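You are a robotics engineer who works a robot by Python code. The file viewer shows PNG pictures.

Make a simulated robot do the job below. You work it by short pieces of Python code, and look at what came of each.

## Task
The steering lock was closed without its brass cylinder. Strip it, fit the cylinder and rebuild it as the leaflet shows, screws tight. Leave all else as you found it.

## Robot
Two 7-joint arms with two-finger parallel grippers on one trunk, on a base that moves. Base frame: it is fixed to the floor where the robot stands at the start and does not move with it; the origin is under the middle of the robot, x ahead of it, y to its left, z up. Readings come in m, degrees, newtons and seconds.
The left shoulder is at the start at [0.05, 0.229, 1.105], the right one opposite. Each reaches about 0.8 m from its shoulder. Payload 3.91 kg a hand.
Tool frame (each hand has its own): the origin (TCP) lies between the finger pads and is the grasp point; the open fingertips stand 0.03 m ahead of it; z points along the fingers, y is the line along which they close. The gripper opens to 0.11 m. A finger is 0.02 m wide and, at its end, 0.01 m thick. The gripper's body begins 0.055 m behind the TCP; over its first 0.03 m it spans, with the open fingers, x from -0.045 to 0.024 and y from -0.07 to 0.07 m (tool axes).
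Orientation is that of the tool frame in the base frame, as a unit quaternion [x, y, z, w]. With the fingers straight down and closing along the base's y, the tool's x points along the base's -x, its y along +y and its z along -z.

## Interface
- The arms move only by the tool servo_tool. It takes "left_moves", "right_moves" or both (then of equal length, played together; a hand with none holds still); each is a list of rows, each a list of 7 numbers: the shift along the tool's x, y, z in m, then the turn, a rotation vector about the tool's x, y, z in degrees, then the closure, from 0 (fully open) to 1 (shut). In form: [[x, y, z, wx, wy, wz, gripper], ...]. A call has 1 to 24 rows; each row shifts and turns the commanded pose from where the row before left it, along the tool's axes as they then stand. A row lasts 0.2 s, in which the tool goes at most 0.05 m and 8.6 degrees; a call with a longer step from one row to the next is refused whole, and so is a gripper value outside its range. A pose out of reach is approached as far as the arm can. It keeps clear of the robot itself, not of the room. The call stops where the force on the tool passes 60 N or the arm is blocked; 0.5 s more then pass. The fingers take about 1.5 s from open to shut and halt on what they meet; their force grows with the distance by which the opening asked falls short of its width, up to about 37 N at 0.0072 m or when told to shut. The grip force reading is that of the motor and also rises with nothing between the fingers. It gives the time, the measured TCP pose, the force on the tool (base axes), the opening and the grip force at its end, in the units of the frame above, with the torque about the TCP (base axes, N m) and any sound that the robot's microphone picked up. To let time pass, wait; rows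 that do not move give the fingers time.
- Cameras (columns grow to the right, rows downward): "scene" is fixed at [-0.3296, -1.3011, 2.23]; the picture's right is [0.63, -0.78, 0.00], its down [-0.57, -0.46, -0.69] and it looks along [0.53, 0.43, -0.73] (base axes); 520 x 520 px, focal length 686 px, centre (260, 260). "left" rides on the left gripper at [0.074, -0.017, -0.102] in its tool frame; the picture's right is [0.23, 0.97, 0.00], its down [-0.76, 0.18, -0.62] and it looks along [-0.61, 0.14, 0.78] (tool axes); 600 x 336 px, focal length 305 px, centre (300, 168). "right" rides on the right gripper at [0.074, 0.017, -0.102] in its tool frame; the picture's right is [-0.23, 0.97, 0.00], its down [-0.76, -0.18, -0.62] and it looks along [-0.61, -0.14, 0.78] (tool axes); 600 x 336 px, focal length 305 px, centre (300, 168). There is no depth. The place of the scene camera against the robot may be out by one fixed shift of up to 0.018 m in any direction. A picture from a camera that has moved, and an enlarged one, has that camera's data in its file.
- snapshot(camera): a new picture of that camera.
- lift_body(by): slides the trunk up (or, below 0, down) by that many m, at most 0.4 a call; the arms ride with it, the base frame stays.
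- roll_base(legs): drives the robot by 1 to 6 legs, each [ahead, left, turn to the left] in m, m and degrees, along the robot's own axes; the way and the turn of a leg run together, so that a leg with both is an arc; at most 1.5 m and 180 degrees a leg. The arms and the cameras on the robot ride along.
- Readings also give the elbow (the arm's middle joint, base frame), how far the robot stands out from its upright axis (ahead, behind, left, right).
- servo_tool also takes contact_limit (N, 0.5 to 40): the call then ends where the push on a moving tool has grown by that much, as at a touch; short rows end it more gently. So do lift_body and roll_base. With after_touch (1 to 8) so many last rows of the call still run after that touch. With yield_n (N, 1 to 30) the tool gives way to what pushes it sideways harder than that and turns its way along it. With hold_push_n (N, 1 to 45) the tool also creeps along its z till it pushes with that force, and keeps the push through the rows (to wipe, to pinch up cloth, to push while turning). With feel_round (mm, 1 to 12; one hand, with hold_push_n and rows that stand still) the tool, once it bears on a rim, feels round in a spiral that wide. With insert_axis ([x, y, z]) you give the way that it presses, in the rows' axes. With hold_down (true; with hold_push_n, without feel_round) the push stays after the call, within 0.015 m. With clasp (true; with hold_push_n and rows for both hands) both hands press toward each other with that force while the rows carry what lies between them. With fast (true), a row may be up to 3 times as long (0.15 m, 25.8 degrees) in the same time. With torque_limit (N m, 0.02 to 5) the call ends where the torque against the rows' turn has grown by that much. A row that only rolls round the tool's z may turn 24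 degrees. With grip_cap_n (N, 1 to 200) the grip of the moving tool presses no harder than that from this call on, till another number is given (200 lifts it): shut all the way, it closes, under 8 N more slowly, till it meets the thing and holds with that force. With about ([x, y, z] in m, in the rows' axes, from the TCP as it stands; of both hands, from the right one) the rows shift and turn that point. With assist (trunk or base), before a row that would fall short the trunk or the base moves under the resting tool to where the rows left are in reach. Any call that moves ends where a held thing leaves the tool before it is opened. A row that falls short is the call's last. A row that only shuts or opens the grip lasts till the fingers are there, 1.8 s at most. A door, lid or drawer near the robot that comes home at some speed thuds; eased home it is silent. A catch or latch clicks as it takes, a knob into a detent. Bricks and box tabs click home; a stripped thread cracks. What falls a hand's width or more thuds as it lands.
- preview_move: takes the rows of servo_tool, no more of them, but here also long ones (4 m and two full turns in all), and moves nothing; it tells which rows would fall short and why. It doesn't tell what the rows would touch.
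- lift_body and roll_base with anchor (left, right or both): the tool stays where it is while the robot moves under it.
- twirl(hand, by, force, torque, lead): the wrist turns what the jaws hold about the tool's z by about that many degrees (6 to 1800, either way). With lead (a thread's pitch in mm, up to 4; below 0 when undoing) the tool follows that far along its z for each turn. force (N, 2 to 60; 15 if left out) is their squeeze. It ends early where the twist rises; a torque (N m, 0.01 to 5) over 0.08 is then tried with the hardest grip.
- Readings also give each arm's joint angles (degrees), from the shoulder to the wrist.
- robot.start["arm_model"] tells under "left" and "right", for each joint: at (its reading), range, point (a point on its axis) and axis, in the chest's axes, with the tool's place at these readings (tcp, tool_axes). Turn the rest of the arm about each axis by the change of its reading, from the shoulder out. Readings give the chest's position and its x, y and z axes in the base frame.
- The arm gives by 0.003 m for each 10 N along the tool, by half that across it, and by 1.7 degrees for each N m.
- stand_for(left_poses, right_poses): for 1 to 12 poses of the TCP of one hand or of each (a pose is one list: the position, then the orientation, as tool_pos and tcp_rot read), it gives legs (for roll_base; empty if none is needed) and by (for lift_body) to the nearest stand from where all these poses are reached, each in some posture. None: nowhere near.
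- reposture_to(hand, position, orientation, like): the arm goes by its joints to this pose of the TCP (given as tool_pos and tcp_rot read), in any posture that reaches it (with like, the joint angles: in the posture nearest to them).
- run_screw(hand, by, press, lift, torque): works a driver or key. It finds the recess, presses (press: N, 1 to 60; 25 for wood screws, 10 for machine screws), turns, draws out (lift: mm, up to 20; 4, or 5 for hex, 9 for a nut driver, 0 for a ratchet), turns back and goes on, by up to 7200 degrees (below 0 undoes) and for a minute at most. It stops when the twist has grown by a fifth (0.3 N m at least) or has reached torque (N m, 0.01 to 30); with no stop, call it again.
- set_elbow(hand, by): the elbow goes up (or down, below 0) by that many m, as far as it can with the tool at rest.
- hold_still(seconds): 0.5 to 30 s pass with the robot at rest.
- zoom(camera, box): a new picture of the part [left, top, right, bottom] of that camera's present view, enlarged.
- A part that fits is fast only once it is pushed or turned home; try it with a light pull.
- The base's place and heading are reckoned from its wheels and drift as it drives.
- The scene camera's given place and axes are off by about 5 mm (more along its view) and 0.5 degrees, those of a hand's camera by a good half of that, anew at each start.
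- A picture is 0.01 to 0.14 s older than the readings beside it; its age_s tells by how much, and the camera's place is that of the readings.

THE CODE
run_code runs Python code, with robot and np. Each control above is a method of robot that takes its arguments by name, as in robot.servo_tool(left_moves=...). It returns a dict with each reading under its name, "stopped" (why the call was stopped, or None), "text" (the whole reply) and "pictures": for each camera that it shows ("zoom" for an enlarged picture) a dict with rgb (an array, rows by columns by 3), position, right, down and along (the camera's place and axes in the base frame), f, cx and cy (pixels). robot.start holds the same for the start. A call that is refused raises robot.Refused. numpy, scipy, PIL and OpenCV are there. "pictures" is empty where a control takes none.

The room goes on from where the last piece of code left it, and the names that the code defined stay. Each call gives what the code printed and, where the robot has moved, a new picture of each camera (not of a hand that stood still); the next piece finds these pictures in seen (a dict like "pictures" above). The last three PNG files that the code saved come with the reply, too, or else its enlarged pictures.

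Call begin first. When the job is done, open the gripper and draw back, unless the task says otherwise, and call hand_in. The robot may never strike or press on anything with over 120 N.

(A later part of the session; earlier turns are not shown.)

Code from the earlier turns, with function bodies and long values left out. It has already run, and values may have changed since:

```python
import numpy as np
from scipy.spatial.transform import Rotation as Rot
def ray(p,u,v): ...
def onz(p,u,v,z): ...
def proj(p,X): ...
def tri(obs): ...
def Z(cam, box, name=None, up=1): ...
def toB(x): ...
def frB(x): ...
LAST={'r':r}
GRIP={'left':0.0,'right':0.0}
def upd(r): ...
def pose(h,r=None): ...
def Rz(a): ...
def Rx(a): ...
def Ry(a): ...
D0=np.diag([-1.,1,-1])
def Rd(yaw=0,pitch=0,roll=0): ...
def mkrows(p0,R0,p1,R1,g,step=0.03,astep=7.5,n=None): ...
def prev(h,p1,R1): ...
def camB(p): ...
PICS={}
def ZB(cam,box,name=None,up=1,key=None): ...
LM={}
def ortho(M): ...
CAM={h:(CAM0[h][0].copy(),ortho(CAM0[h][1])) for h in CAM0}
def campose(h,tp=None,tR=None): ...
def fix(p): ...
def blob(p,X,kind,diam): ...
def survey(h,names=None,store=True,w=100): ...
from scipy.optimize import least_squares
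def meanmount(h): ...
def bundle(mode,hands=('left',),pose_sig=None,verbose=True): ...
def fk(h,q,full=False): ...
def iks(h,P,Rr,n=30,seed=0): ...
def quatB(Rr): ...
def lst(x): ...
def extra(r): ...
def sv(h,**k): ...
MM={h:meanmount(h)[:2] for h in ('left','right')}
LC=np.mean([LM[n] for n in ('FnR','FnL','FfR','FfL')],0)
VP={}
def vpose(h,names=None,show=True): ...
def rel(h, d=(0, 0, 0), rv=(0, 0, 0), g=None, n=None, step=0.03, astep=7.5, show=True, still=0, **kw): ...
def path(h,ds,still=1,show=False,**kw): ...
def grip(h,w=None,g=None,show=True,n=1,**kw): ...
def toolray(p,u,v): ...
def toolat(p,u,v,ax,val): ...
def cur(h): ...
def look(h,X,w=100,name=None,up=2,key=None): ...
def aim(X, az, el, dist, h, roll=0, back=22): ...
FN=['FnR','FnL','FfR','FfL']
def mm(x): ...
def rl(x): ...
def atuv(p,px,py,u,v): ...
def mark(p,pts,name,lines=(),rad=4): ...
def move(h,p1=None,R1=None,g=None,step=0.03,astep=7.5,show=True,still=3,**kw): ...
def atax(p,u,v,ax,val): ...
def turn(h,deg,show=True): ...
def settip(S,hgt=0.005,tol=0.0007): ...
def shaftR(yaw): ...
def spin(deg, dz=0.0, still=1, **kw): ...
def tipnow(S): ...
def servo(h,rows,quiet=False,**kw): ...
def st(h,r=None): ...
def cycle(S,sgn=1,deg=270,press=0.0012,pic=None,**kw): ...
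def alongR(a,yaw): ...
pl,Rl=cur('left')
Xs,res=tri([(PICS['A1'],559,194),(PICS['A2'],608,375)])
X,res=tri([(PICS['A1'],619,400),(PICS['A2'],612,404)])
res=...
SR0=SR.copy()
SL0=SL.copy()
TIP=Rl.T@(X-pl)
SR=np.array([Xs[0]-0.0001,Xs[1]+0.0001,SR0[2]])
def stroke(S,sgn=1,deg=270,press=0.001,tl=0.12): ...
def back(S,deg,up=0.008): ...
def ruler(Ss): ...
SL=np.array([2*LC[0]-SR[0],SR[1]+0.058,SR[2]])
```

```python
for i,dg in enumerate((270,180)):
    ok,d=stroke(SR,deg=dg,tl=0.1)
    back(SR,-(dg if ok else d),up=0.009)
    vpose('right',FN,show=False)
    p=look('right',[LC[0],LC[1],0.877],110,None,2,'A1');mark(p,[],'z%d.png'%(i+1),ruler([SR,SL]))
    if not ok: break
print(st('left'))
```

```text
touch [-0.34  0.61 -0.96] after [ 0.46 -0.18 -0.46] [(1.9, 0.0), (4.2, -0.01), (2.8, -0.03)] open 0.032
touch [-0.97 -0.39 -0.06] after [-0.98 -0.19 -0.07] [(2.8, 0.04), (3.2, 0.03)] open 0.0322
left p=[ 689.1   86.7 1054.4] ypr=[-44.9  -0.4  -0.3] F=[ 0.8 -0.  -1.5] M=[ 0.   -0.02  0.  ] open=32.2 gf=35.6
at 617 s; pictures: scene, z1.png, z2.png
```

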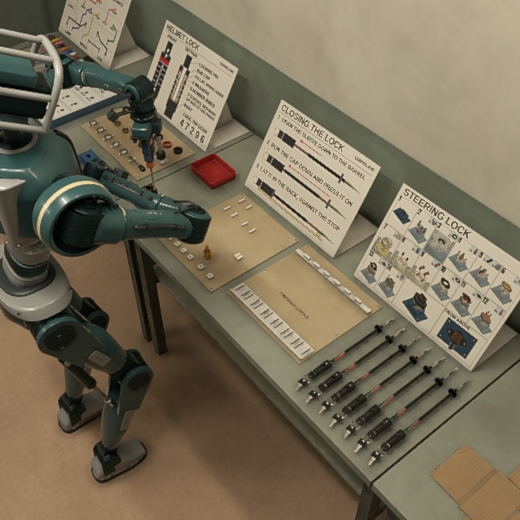

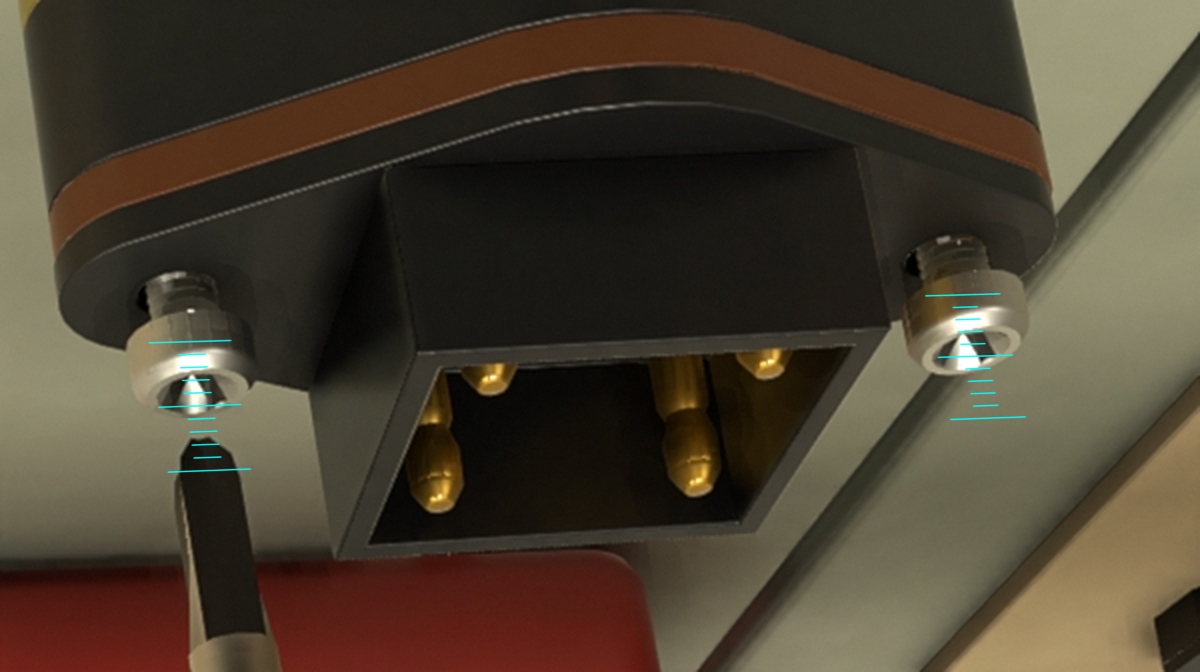

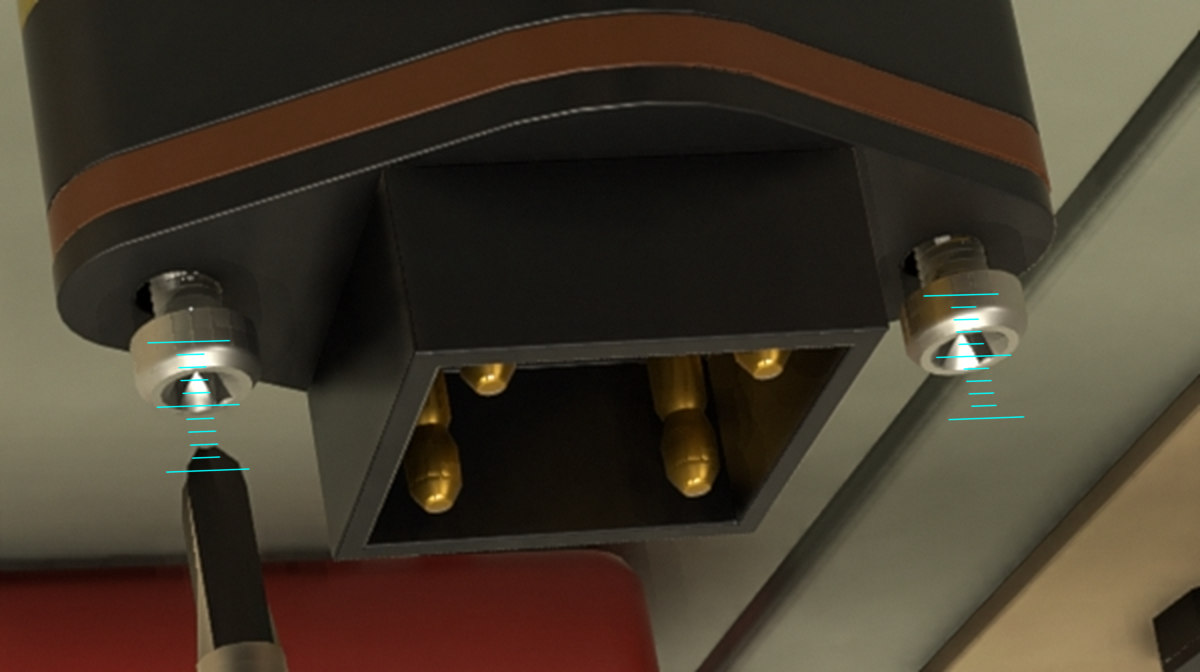

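```python
r=rel('left',(0,0,0.05),step=0.02)
r=move('left',[0.66,0.33,1.12],Rd(45,0))
r=move('right',[0.64,0.02,0.98],Rd(70,-15))
def goto(h,P,Rr,names=None,tol=0.0004,atol=0.3,it=4,lift=0.005,show=True):
    P=np.array(P,float)
    for i in range(it):
        p0,R0=vpose(h,names,show=False);e=P-p0;rv=Rot.from_matrix(Rr@R0.T).as_rotvec(degrees=True)
        if np.linalg.norm(e[:2])<tol and abs(e[2])<0.0008 and np.linalg.norm(rv)<atol: break
        if np.linalg.norm(e)>0.004 or np.linalg.norm(rv)>2: move(h,P,Rr,step=0.015,show=False);continue
        k=0.75 if i else 1.0
        if np.linalg.norm(rv)<atol*0.7: rv=rv*0
        rows=[lst(R0.T@(e*k+[0,0,lift]))+lst(R0.T@rv*k)+[GRIP[h]],[0,0,0,0,0,0,GRIP[h]]]+[lst(R0.T@np.array([0,0,-lift/2]))+[0,0,0,GRIP[h]]]*2+[[0,0,0,0,0,0,GRIP[h]]]*2
        servo(h,rows)
    p0,R0=vpose(h,names,show=False)
    if show: print(f'  goto err {mm(p0-P)} rot {Rot.from_matrix(R0@Rr.T).as_rotvec(degrees=True).round(2)} lm={VP[h+"n"]} it={i}')
    return p0,R0
_vp=vpose
def vpose(h,names=None,show=True):
    v=survey(h,names,store=False)
    tp,tR=pose(h)
    if 'cR' in v:
        c,Rc=MM[h];R2=v['cR']@Rc.T;p2=v['cp']-R2@c
        tp=(tp+p2)/2;tR=ortho(tR+R2)
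    c,Rc=CAM[h]
    def f(x):
        p=tp+x[:3]*1e-3;R_=Rot.from_rotvec(x[3:],degrees=True).as_matrix()@tR;M=R_@Rc;o=p+R_@c;out=[]
        for n,uv in v['obs'].items():
            q=M.T@(LM[n]-o);out+=list((q[:2]/q[2]-uv)*q[2]*1000/0.04)
        return np.r_[out,x[:3]/0.5,x[3:]/0.07]
    s=least_squares(f,np.zeros(6),loss='soft_l1',f_scale=3)
    p=tp+s.x[:3]*1e-3;R_=Rot.from_rotvec(s.x[3:],degrees=True).as_matrix()@tR
    VP[h]=(p,R_,tuple(LAST['r'][h+'_tool_pos']));VP[h+'n']=list(v['obs'])
    if show or np.abs(s.x[:3]).max()>2.2: print(f"  vis {h} p={np.round(p*1000,2)} ypr={np.round(Rot.from_matrix(R_@D0).as_euler('ZYX',degrees=True),2)} n={list(v['obs'])} res={np.abs(s.fun[:-6]).max()*0.04 if v['obs'] else 0:.2f} corr={s.x[:3].round(1)}")
    return p,R_
GRIP['right']=1-0.016/0.11
PS=np.array([SR[0],SR[1]-0.003,0.9035])
r=move('right',PS+[0,0,0.05],Rd(93))
r=move('right',PS+[0,0,0.016],Rd(93),step=0.015)
goto('right',PS+[0,0,0.016],Rd(93),FN)
p=look('right',SR+[0,0,0.004],120,'z1.png',2,'B1')
def fingers(h,w,P=None,Rr=None):
    if P is None: P,Rr=cur(h)
    out=[]
    for s in (-1,1):
        c=np.array([[.01,s*w/2,.03],[-.01,s*w/2,.03],[-.01,s*(w/2+.01),.03],[.01,s*(w/2+.01),.03],[.01,s*w/2,.03]]);out.append(P+c@Rr.T)
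    return out
pr,Rr=cur('right')
mark(p,[SR+[0,0,0.004]],'z1.png',fingers('right',0.016,pr-[0,0,0.010],Rr))
```

```text
left p=[ 688.3   86.3 1103.5] ypr=[-44.9  -0.4  -0.2] F=[-0.2 -0.7 -0.9] M=[0.   0.   0.05] open=32.2 gf=35.0
left p=[ 661.9  330.  1121.6] ypr=[44.8 -0.  -0.3] F=[ 0.3 -0.  -0.5] M=[-0.02 -0.02 -0.02] open=32.2 gf=34.9
right p=[639.9  20.9 979.3] ypr=[ 69.7 -15.4   0.1] F=[ 0.3  0.3 -0.5] M=[-0.02  0.02  0.  ] open=110.0 gf=0.1
right p=[689.1  82.4 953.9] ypr=[93.2  0.5 -0. ] F=[-0.3  0.5  0. ] M=[-0.03  0.01 -0.02] open=16.3 gf=0.0
right p=[690.2  83.3 919.7] ypr=[93.2 -0.2 -0.1] F=[ 0.4 -0.5  0. ] M=[-0.02 -0.02  0.  ] open=16.3 gf=0.0
  goto err [-0.47  0.05  0.94] rot [-0.16 -0.05 -0.05] lm=['FnR', 'FfR'] it=3
at 631 s; pictures: scene, right, left, z1.png
```

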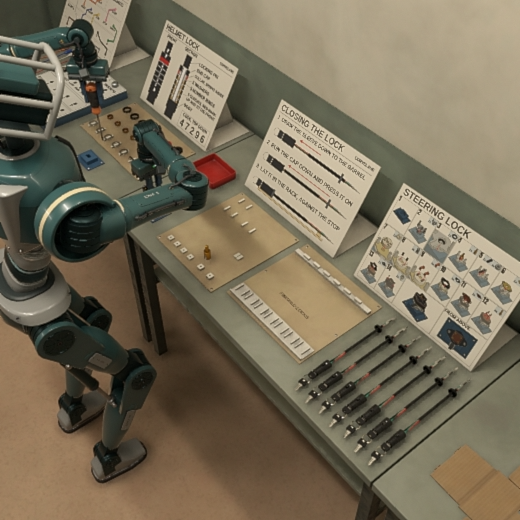

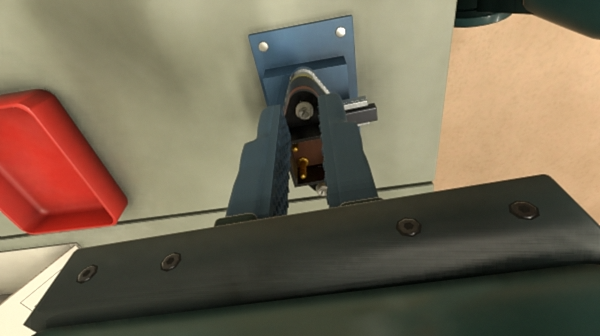

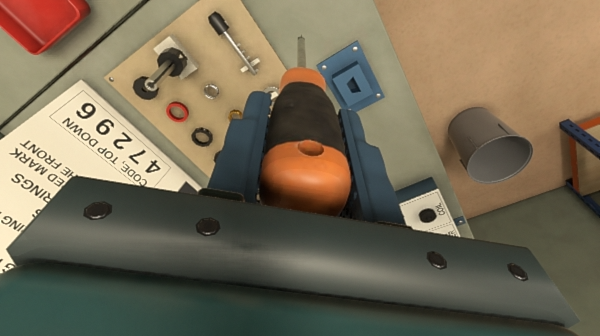

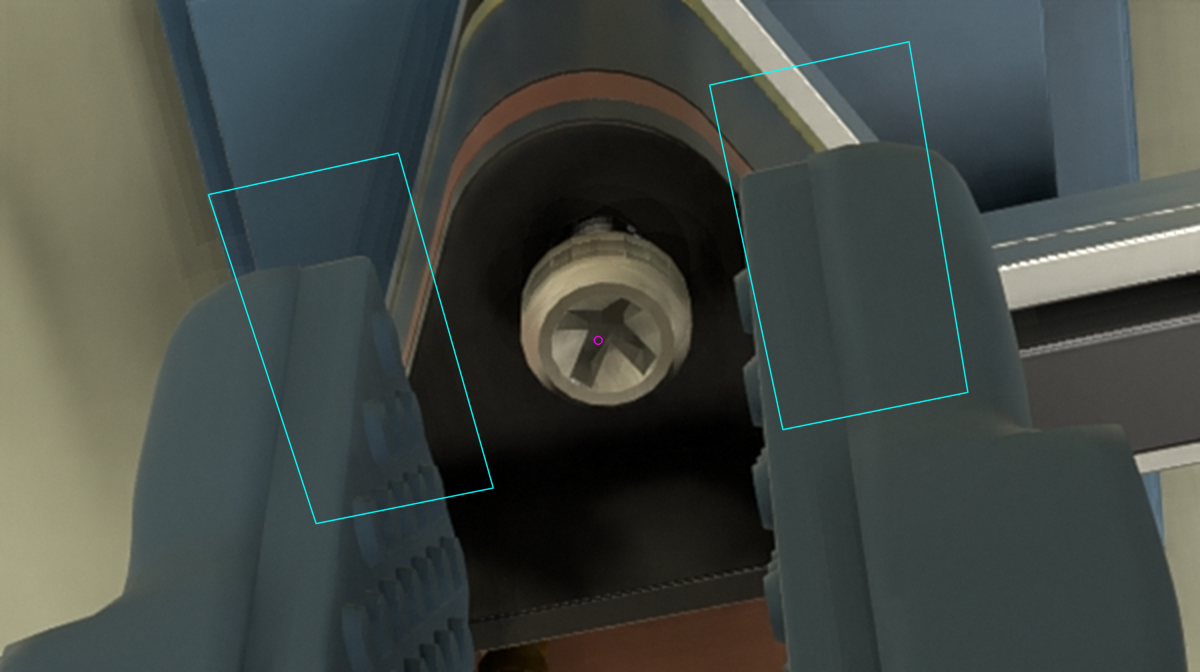

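```python
r=rel('right',(-0.0002,0,-0.0167),step=0.003,contact_limit=3,still=2)
pg=vpose('right',FN)
grip('right',0,grip_cap_n=10,n=2)
pg=vpose('right',FN)
p=look('right',SR+[0,0,0.004],140,'z1.png',1,'B1')
r=rel('right',(0,0,0.004),step=0.001,contact_limit=3,still=2)
vpose('right',FN)
p=look('right',SR+[0,0,0.004],140,'z2.png',1,'B2')
```

```text
right p=[688.6  81.6 903. ] ypr=[93.   0.2 -0.1] F=[0.7 0.4 0.6] M=[ 0.04 -0.01  0.  ] open=16.3 gf=0.0
  vis right p=[689.77  82.47 903.06] ypr=[92.97  0.2  -0.05] n=['FnR', 'FfR'] res=0.01 corr=[-0.   0.9  0.1]
right p=[688.7  81.5 902.9] ypr=[93.   0.2 -0.1] F=[-0.7 -0.2  0.4] M=[0. 0. 0.] open=8.3 gf=12.8
  vis right p=[689.87  82.43 902.87] ypr=[92.97  0.2  -0.04] n=['FnR', 'FfR'] res=0.01 corr=[-0.   0.9  0.1]
right p=[688.8  82.1 906.8] ypr=[93.   0.2 -0.1] F=[-0.2  0.1  0. ] M=[-0.01  0.01  0.02] open=8.3 gf=12.8
  vis right p=[689.08  83.09 906.68] ypr=[92.96  0.19 -0.09] n=['FnR', 'FfR'] res=0.01 corr=[ 0.4 -0.1 -0.2]
at 636 s; pictures: scene, right, z1.png, z2.png
```

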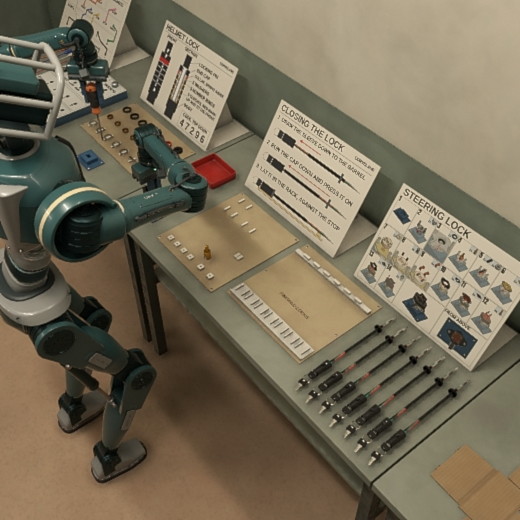

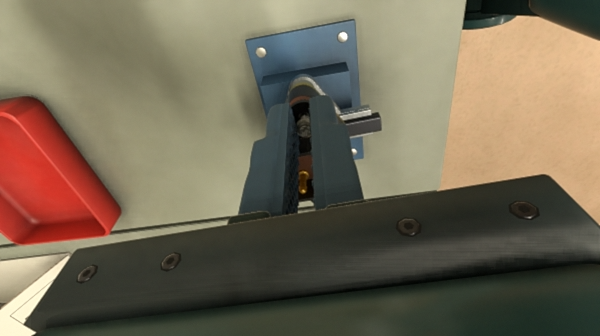

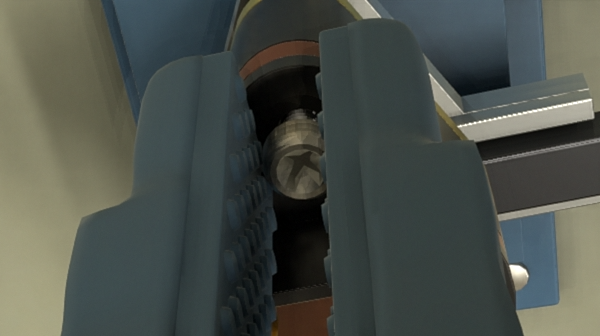

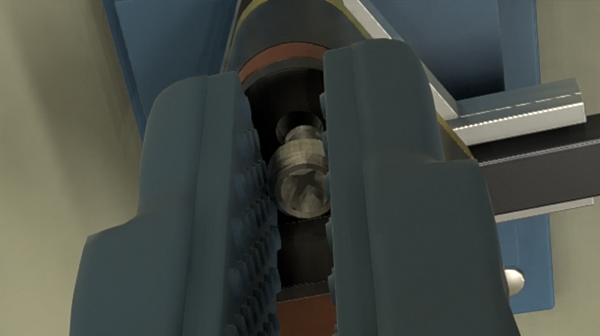

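```python
r=rel('right',(0,0,0.05),step=0.015,show=False)
HN=['s1','s2','h1','h2','h3']
r=move('right',[0.66,-0.05,0.95],Rd(45))
r=move('right',LM['s2']+[0,-0.01,0.10],Rd(0))
PT=LM['s2']+[0.003,0,0.044]
r=move('right',PT,Rd(0),step=0.015)
goto('right',PT,Rd(0),['s1','h1','h2'])
pr,Rr=cur('right')
p=look('right',pr+Rr@[0,0,0.032],100,'z1.png',2,'B1')
mark(p,[LM['s2'],pr+Rr@[-0.003,0,0.0236],pr+Rr@[-0.003,0,0.035]],'z1.png')
```

```text
right p=[660.3 -51.4 949.1] ypr=[44.9 -0.3  0.2] F=[ 0.2 -0.1  1.1] M=[-0.02 -0.04  0.  ] open=8.3 gf=12.2
right p=[ 658.1 -198.7  914.1] ypr=[ 0.1 -0.  -0.2] F=[-0.2  0.3  0. ] M=[ 0.02 -0.03 -0.01] open=8.3 gf=12.2
right p=[ 661.8 -190.1  858.3] ypr=[0.1 0.2 0.1] F=[-1.   0.3  0. ] M=[-0.01  0.03  0.  ] open=8.3 gf=13.0
  goto err [ 0.11 -0.   -0.12] rot [ 0.1  -0.26  0.1 ] lm=['s1', 'h1', 'h2'] it=2
at 645 s; pictures: scene, right, z1.png
```

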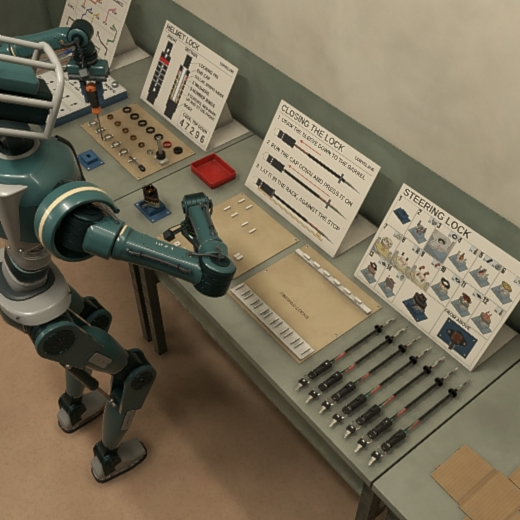

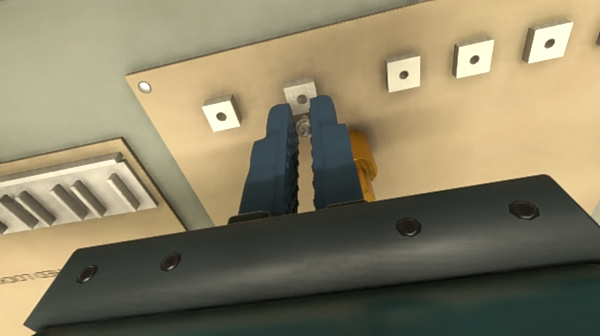

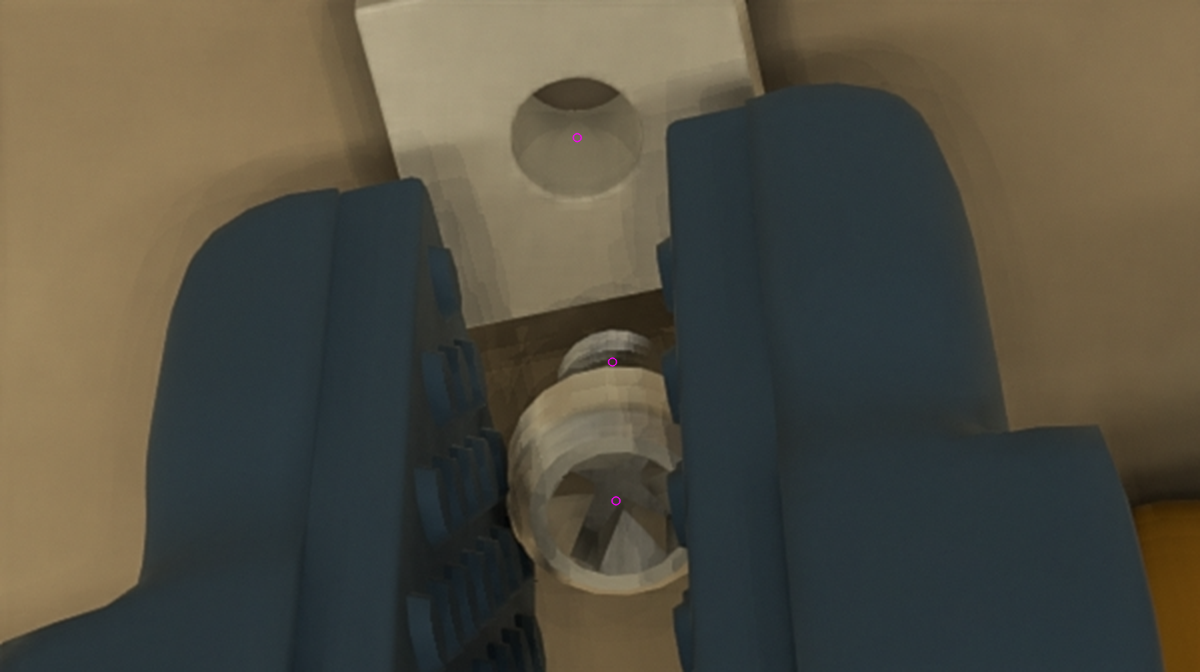

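```python
PT=LM['s2']+[-0.0036,0.0001,0.040]
goto('right',PT,Rd(0),['s1','h1','h2'],tol=0.0003,it=5)
r=rel('right',(0,0,-0.0092),step=0.001,contact_limit=2,still=2)
pr,Rr=vpose('right',['s1','h1','h2']);print(mm(pr-LM['s2']))
p=look('right',pr+Rr@[0,0,0.03],100,'z1.png',1,'B1')
```

```text
goto err [ 0.29  0.31 -0.11] rot [-0.29 -0.04  0.14] lm=['s1', 'h1', 'h2'] it=4
right p=[ 654.2 -189.7  845.1] ypr=[ 0.1 -0.  -0.3] F=[0.3 0.6 0.4] M=[-0.03  0.01 -0.01] open=8.3 gf=12.7
  vis right p=[ 654.81 -189.73  845.02] ypr=[ 0.1  -0.02 -0.34] n=['s1', 'h1', 'h2'] res=0.02 corr=[ 0.6  0.2 -0.2]
[-3.51  0.32 31.43]
at 654 s; pictures: scene, right, z1.png
```

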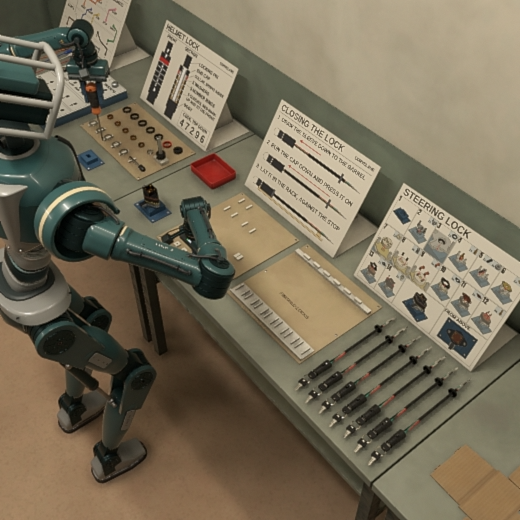

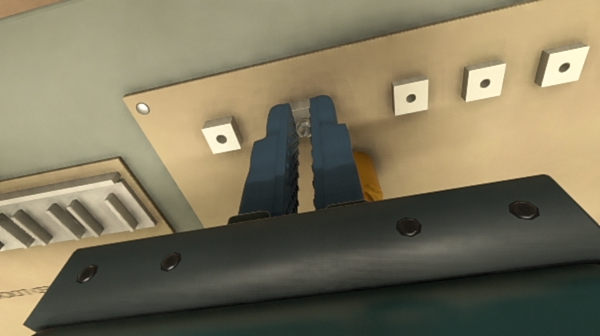

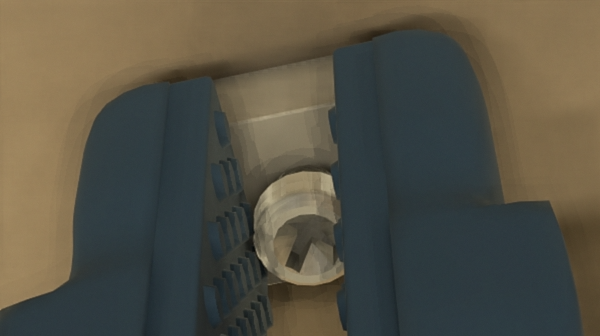

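```python
r=rel('right',(0,0,-0.004),step=0.0005,contact_limit=2,still=0)
pr,Rr=vpose('right',['s1','h1','h2']);print(mm(pr-LM['s2']))
grip('right',0.015)
r=rel('right',(0,0,0.02),step=0.005,still=2,show=False)
vpose('right',['s1','h1','h2'],show=False)
p=look('right',LM['s2'],100,'z1.png',1,'B0')
r=rel('right',(0,0,0.08),show=False)
r=move('right',[0.68,0.06,0.96],Rd(93),show=False)
PS=np.array([SL[0],SL[1]+0.003,0.9035])
r=move('right',PS+[0,0,0.04],Rd(93),show=False)
r=move('right',PS+[0,0,0.018],Rd(93),step=0.01);print(r['right_joint angles'])
goto('right',PS+[0,0,0.018],Rd(93),FN,tol=0.0006)
pr,Rr=cur('right')
p=look('right',SL+[0,0,0.004],120,'z2.png',2,'B1')
mark(p,[SL+[0,0,0.004]],'z2.png',fingers('right',0.015,np.r_[pr[:2],0.9154],Rr))
```

```text
> stopped in row 5 (right hand): touch
right p=[ 653.9 -189.5  843.9] ypr=[ 0.1 -0.  -0.3] F=[0.3 0.3 1.1] M=[-0.02  0.05 -0.02] open=8.3 gf=12.5 STOP
  vis right p=[ 654.87 -189.68  843.81] ypr=[ 0.12 -0.01 -0.3 ] n=['s1', 'h1', 'h2'] res=0.03 corr=[ 1.1 -0.1 -0.2]
[-3.45  0.37 30.22]
right p=[ 654.  -189.4  843.9] ypr=[ 0.1 -0.  -0.3] F=[-1.2 -0.8 -0.2] M=[-0.    0.02  0.02] open=15.2 gf=0.1
right p=[687.1 146.2 923.1] ypr=[92.9 -0.1  0.2] F=[ 0.2  0.2 -0.5] M=[-0.01  0.03 -0.02] open=15.2 gf=0.0
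[76.0, -12.8, -89.9, 68.2, 76.2, -87.8, -11.3]
  goto err [ 0.33 -0.54  0.53] rot [-0.07 -0.1   0.05] lm=['FnL'] it=3
at 669 s; pictures: scene, right, z1.png, z2.png
```

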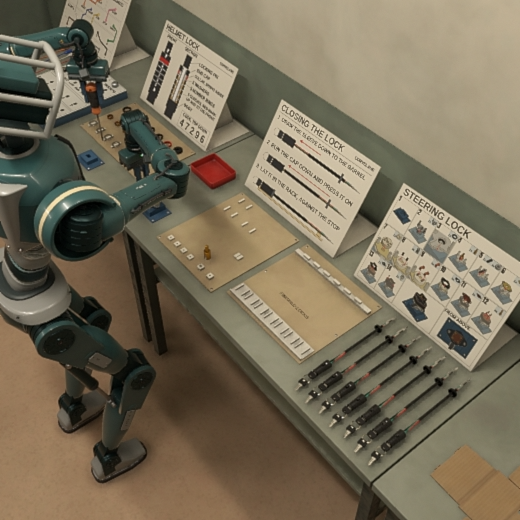

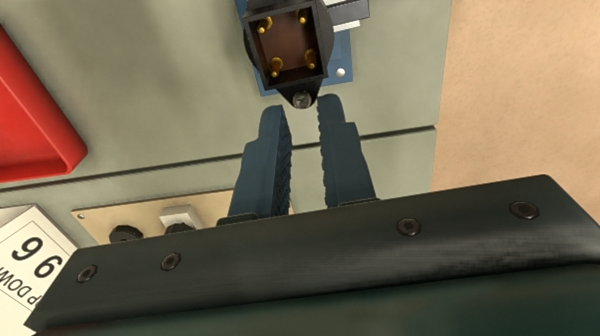

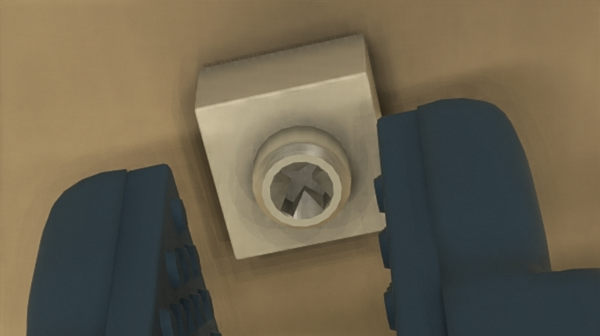

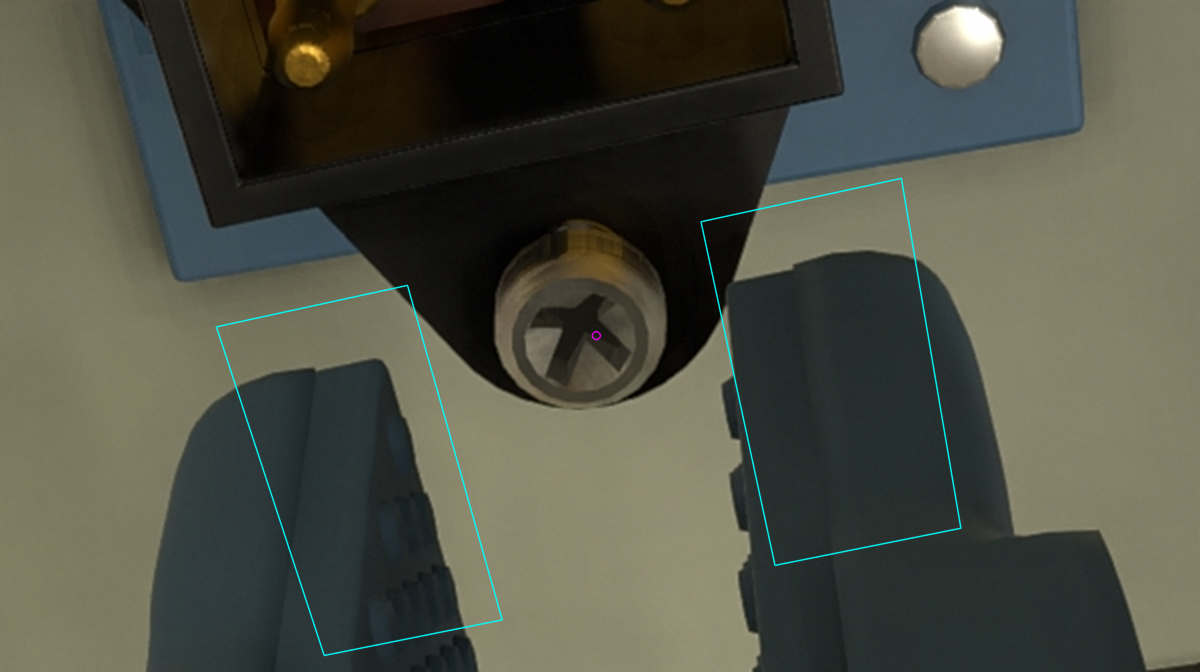

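```python
Xs=onz(PICS['B1'],580,339,0.8795);print(mm(Xs-pr))
r=rel('right',(0.0004,0.0003,-0.0185),step=0.003,contact_limit=3,still=2)
grip('right',0,grip_cap_n=10,n=2)
pg=vpose('right',FN);print(mm(pg[1].T@(Xs-pg[0])))
r=rel('right',(0,0,0.004),step=0.001,contact_limit=3,still=2)
vpose('right',FN)
p=look('right',SL+[0,0,0.004],140,'z2.png',1,'B2')
```

```text
[  0.53  -2.38 -42.53]
right p=[688.  145.1 902.7] ypr=[93.1  0.1 -0.1] F=[ 0.4 -0.2 -0.1] M=[0.   0.   0.02] open=15.2 gf=0.1
right p=[688.2 145.  902.6] ypr=[93.   0.1 -0.1] F=[-0.3 -0.5 -0.4] M=[-0.02  0.01 -0.02] open=8.2 gf=23.0
  vis right p=[686.53 146.39 903.19] ypr=[93.    0.11 -0.1 ] n=['FnL'] res=0.01 corr=[-0.3  1.   0.4]
[ 2.76 -0.13 23.69]
  > stopped in row 4 (right hand): touch
right p=[688.4 145.  902.9] ypr=[93.1  0.1 -0.2] F=[ 1.4  0.1 -0.3] M=[ 0.02 -0.04 -0.04] open=8.2 gf=24.4 STOP
  vis right p=[686.74 146.44 903.52] ypr=[93.05  0.14 -0.17] n=['FnL'] res=0.01 corr=[-0.3  1.1  0.4]
at 674 s; pictures: scene, right, z2.png
```

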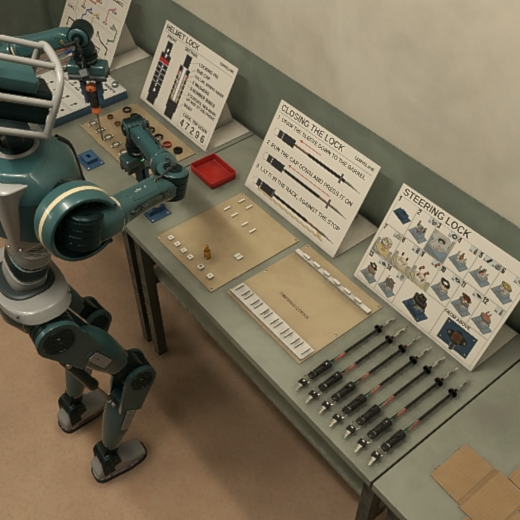

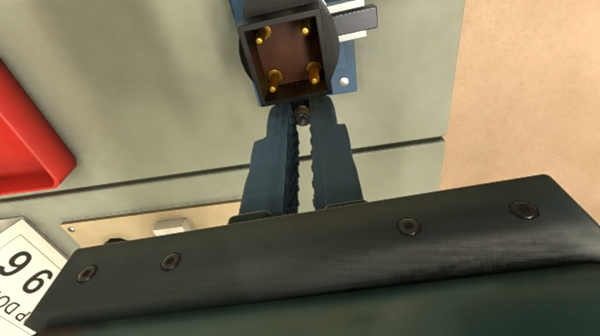

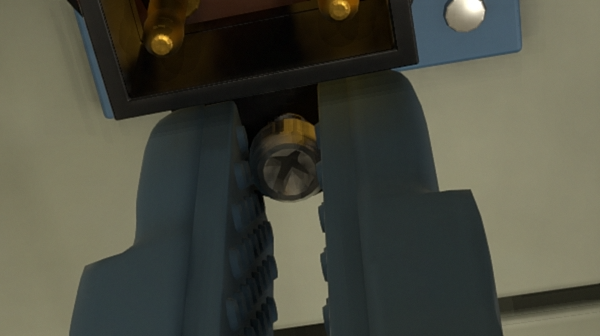

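```python
def about_rows(h,pt,deg,n,dz=0):
    # turn about the vertical through tool point pt; deg>0 ccw from above
    rows=[];step=-deg/n;Rs=Rz(step);pt=np.array(pt,float)
    sh=pt-Rs@pt+[0,0,-dz/n]
    return [lst(sh)+[0,0,step,GRIP[h]]]*n
pt=[0.0028,0,0.03]
r=servo('right',about_rows('right',pt,12,8)+[[0,0,0,0,0,0,1.0]]*3,torque_limit=0.1);print(st('right'))
vpose('right',FN)
p=look('right',SL+[0,0,0.004],140,'z1.png',1,'B2')
r=rel('right',(0,0,0.004),step=0.0007,contact_limit=4,still=2)
vpose('right',FN)
p=look('right',SL+[0,0,0.004],140,'z2.png',1,'B2')
```

```text
right p=[687.5 145.4 902.6] ypr=[105.1   0.2   0.2] F=[-0.5 -0.4 -0.3] M=[-0.01  0.01 -0.05] open=8.1 gf=23.0
  vis right p=[687.01 146.1  903.28] ypr=[105.15   0.16   0.12] n=[] res=0.00 corr=[0. 0. 0.]
  > stopped in row 5 (right hand): touch
right p=[687.8 145.1 903.2] ypr=[105.2   0.1  -0.1] F=[-1.1  0.4 -0.7] M=[ 0.01  0.01 -0.02] open=8.1 gf=23.7 STOP
  vis right p=[686.95 146.13 903.04] ypr=[105.19   0.15  -0.01] n=[] res=0.00 corr=[0. 0. 0.]
at 678 s; pictures: scene, right, z1.png, z2.png
```

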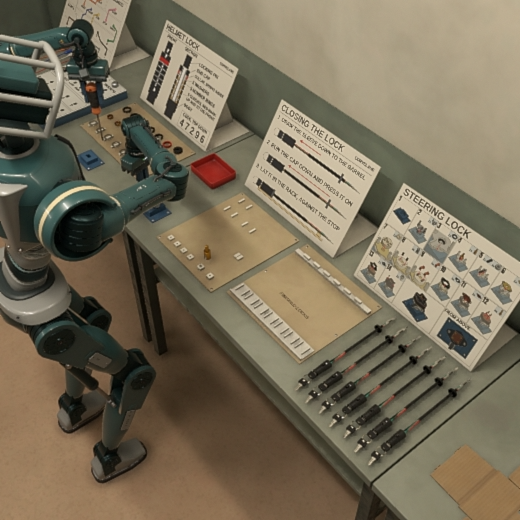

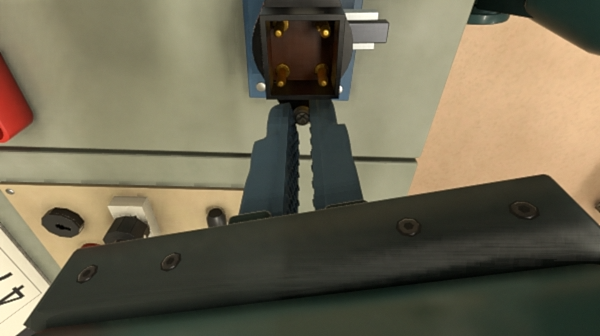

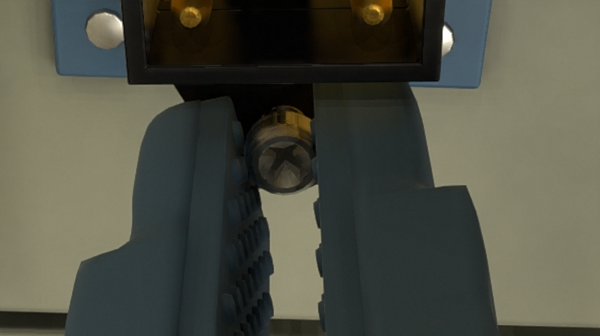

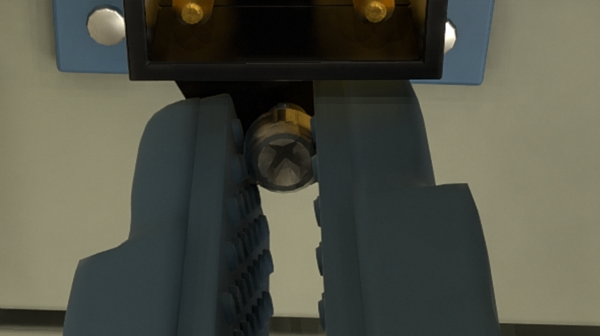

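```python
grip('right',0.016)
r=rel('right',(0,0,0.05),step=0.01,show=False)
GRIP['right']=0.0
r=move('right',[0.64,0.05,0.98],Rd(50,-20),show=False)
P,Rr=aim([LC[0],LC[1]+0.02,0.862],10,28,0.23,'right',back=20);print(P)
r=move('right',P,Rr);print(r['right_joint angles'])
vpose('right',FN)
p=look('right',SL,60,'z1.png',2,'C1')
p=look('right',[LC[0],LC[1],0.853],220,'z2.png',2,'C1w')
r=move('right',[0.66,0.06,0.975],Rd(60,-15),show=False)
r=move('right',[0.69,0.10,0.95],Rd(90,-10))
vpose('right',FN)
p=look('right',SL,60,'z3.png',2,'C2')
```

```text
right p=[687.9 145.1 903.1] ypr=[105.2   0.1  -0.1] F=[-0.1  0.2  0. ] M=[-0.05 -0.02  0.01] open=15.9 gf=0.0
[0.612  0.1067 0.9414]
right p=[611.7 106.1 942.2] ypr=[ 10.5 -42.1  -0.6] F=[-0.2  0.3 -0.3] M=[-0.    0.01  0.  ] open=109.8 gf=0.0
[61.7, -4.8, -95.6, 111.8, 20.6, -106.9, 96.8]
  vis right p=[611.26 106.63 941.86] ypr=[ 10.66 -41.98  -0.58] n=['FfR', 'FfL'] res=0.01 corr=[-0.1  0.3 -0.2]
right p=[690.7 100.1 949. ] ypr=[89.7 -9.9  0. ] F=[ 0.6 -0.1 -0.4] M=[ 0.02  0.01 -0.03] open=109.8 gf=0.2
  vis right p=[690.27 100.62 949.08] ypr=[89.67 -9.92  0.1 ] n=[] res=0.00 corr=[0. 0. 0.]
at 689 s; pictures: scene, right, z1.png, z2.png, z3.png
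```

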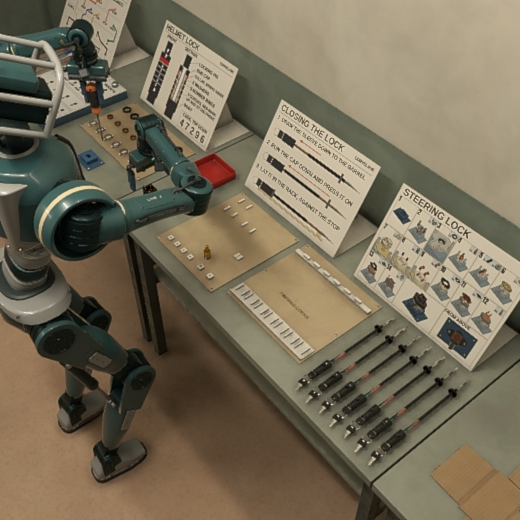

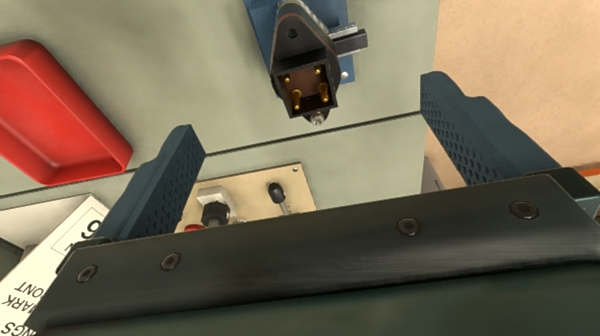

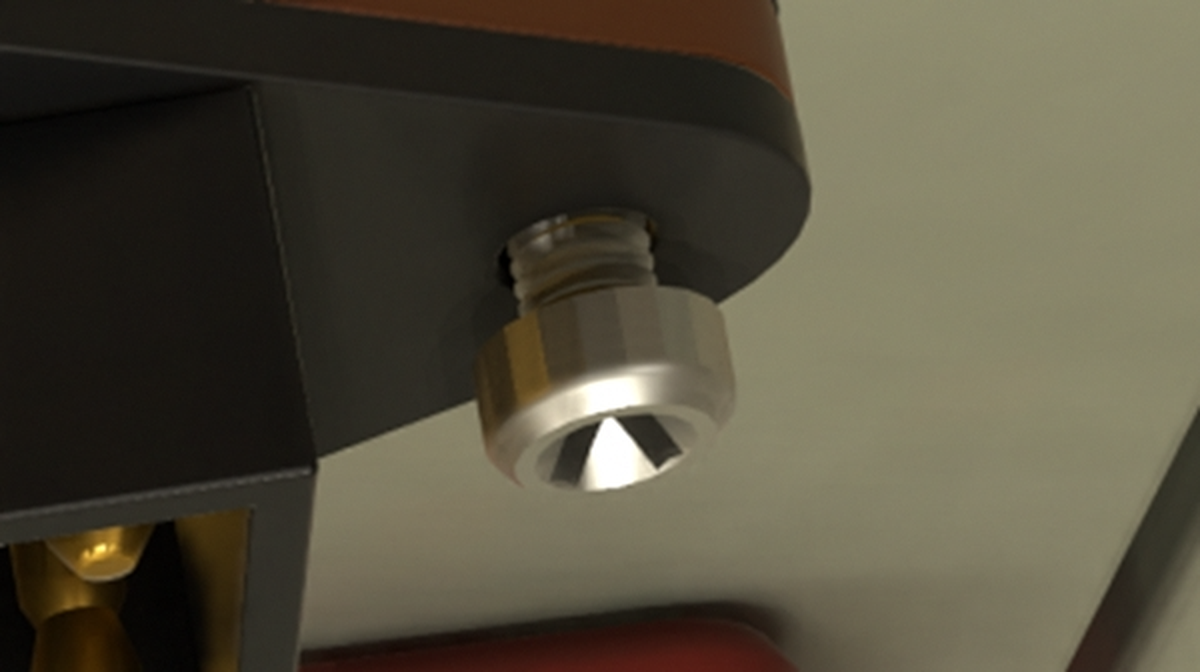

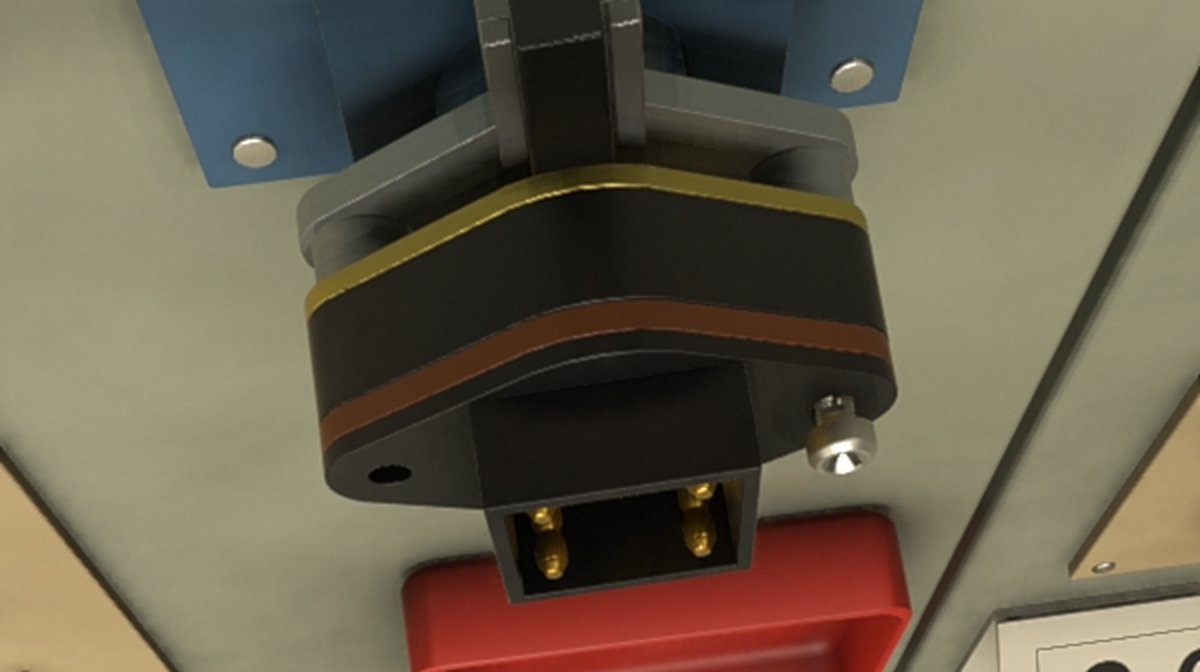

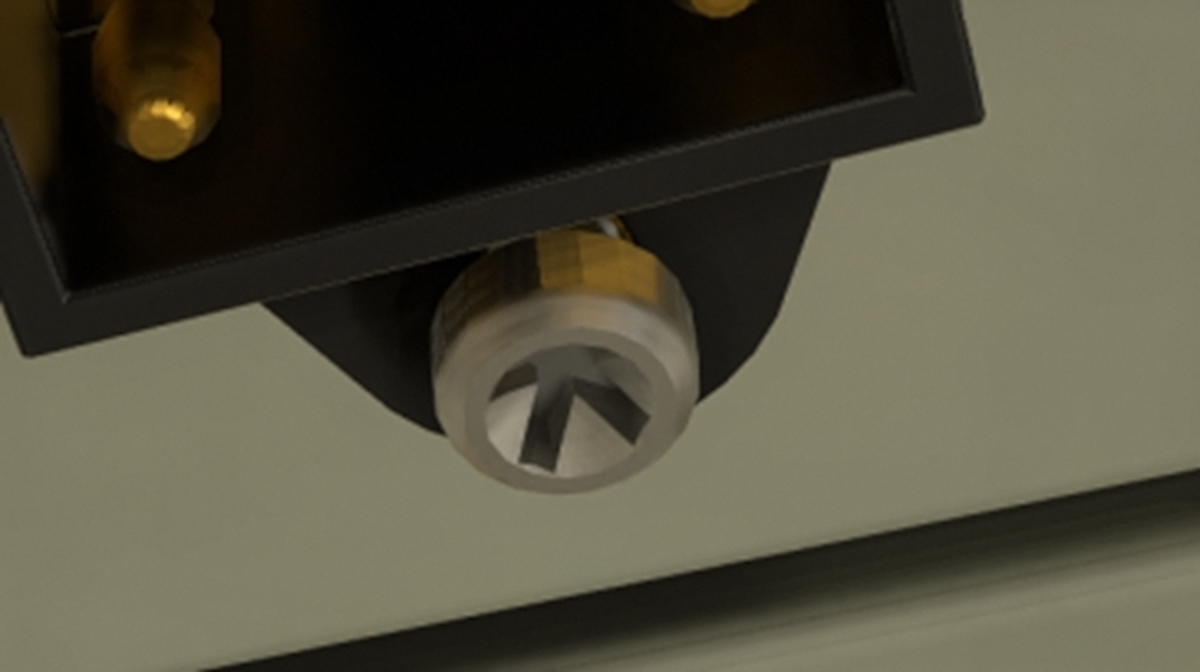

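```python
Xs,res=tri([(PICS['C1'],612,447),(PICS['C2'],568,408)]);print(rl(Xs),res*1000)
for uv in ((537,467),(642,430)):
    d=onz(PICS['C2'],*uv,Xs[2])-onz(PICS['C2'],568,408,Xs[2]);print(np.degrees(np.arctan2(d[1],d[0])))
P,Rr=aim([LC[0],LC[1],0.862],22,30,0.26,'right',back=20)
r=move('right',[0.64,0.05,0.98],Rd(50,-20),show=False)
r=move('right',P,Rr)
SL=np.array([Xs[0],Xs[1],SL0[2]])
Rr=shaftR(70)
r=move('left',SL+[0,0,0.05]-Rr@TIP,Rr)
r=move('left',SL+[0,0,0.012]-Rr@TIP,Rr,step=0.01)
vpose('left',FN);vpose('right',FN)
p=look('right',SL+[0,0,0.008],70,'z1.png',1,'A1')
p=look('left',SL,70,'z2.png',1,'A2');print(tipnow(SL))
pl,Rl=cur('left');mark(PICS['A1'],[pl+Rl@TIP,Xs],'z1.png',rad=2);mark(PICS['A2'],[pl+Rl@TIP,Xs],'z2.png',rad=2)
```

```text
[ -0.54  28.12 879.08] [0. 0.]
56.27705294467759
144.74822283780577
right p=[596.7  64.7 957.2] ypr=[ 22.3 -39.9  -0.2] F=[-0.6 -0.1  0.5] M=[ 0.01  0.01 -0.01] open=109.8 gf=0.0
left p=[ 687.8  143.2 1096.3] ypr=[69.8 -0.4 -0.1] F=[-0.3  0.  -1.5] M=[ 0.01  0.02 -0.02] open=32.0 gf=34.5
left p=[ 686.5  143.8 1060.1] ypr=[70.2 -0.5  0.1] F=[ 0.1  0.9 -0.4] M=[ 0.   -0.01  0.01] open=32.0 gf=35.3
  vis left p=[ 686.79  143.7  1060.6 ] ypr=[70.29 -0.46  0.15] n=['FnL', 'FfL'] res=0.02 corr=[-0.2  0.9  0.3]
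  vis right p=[596.84  64.68 957.27] ypr=[ 22.25 -39.92  -0.25] n=['FfR'] res=0.00 corr=[ 0.4 -0.   0.5]
[-0.86  0.97 14.04]
at 696 s; pictures: scene, right, left, z1.png, z2.png
```

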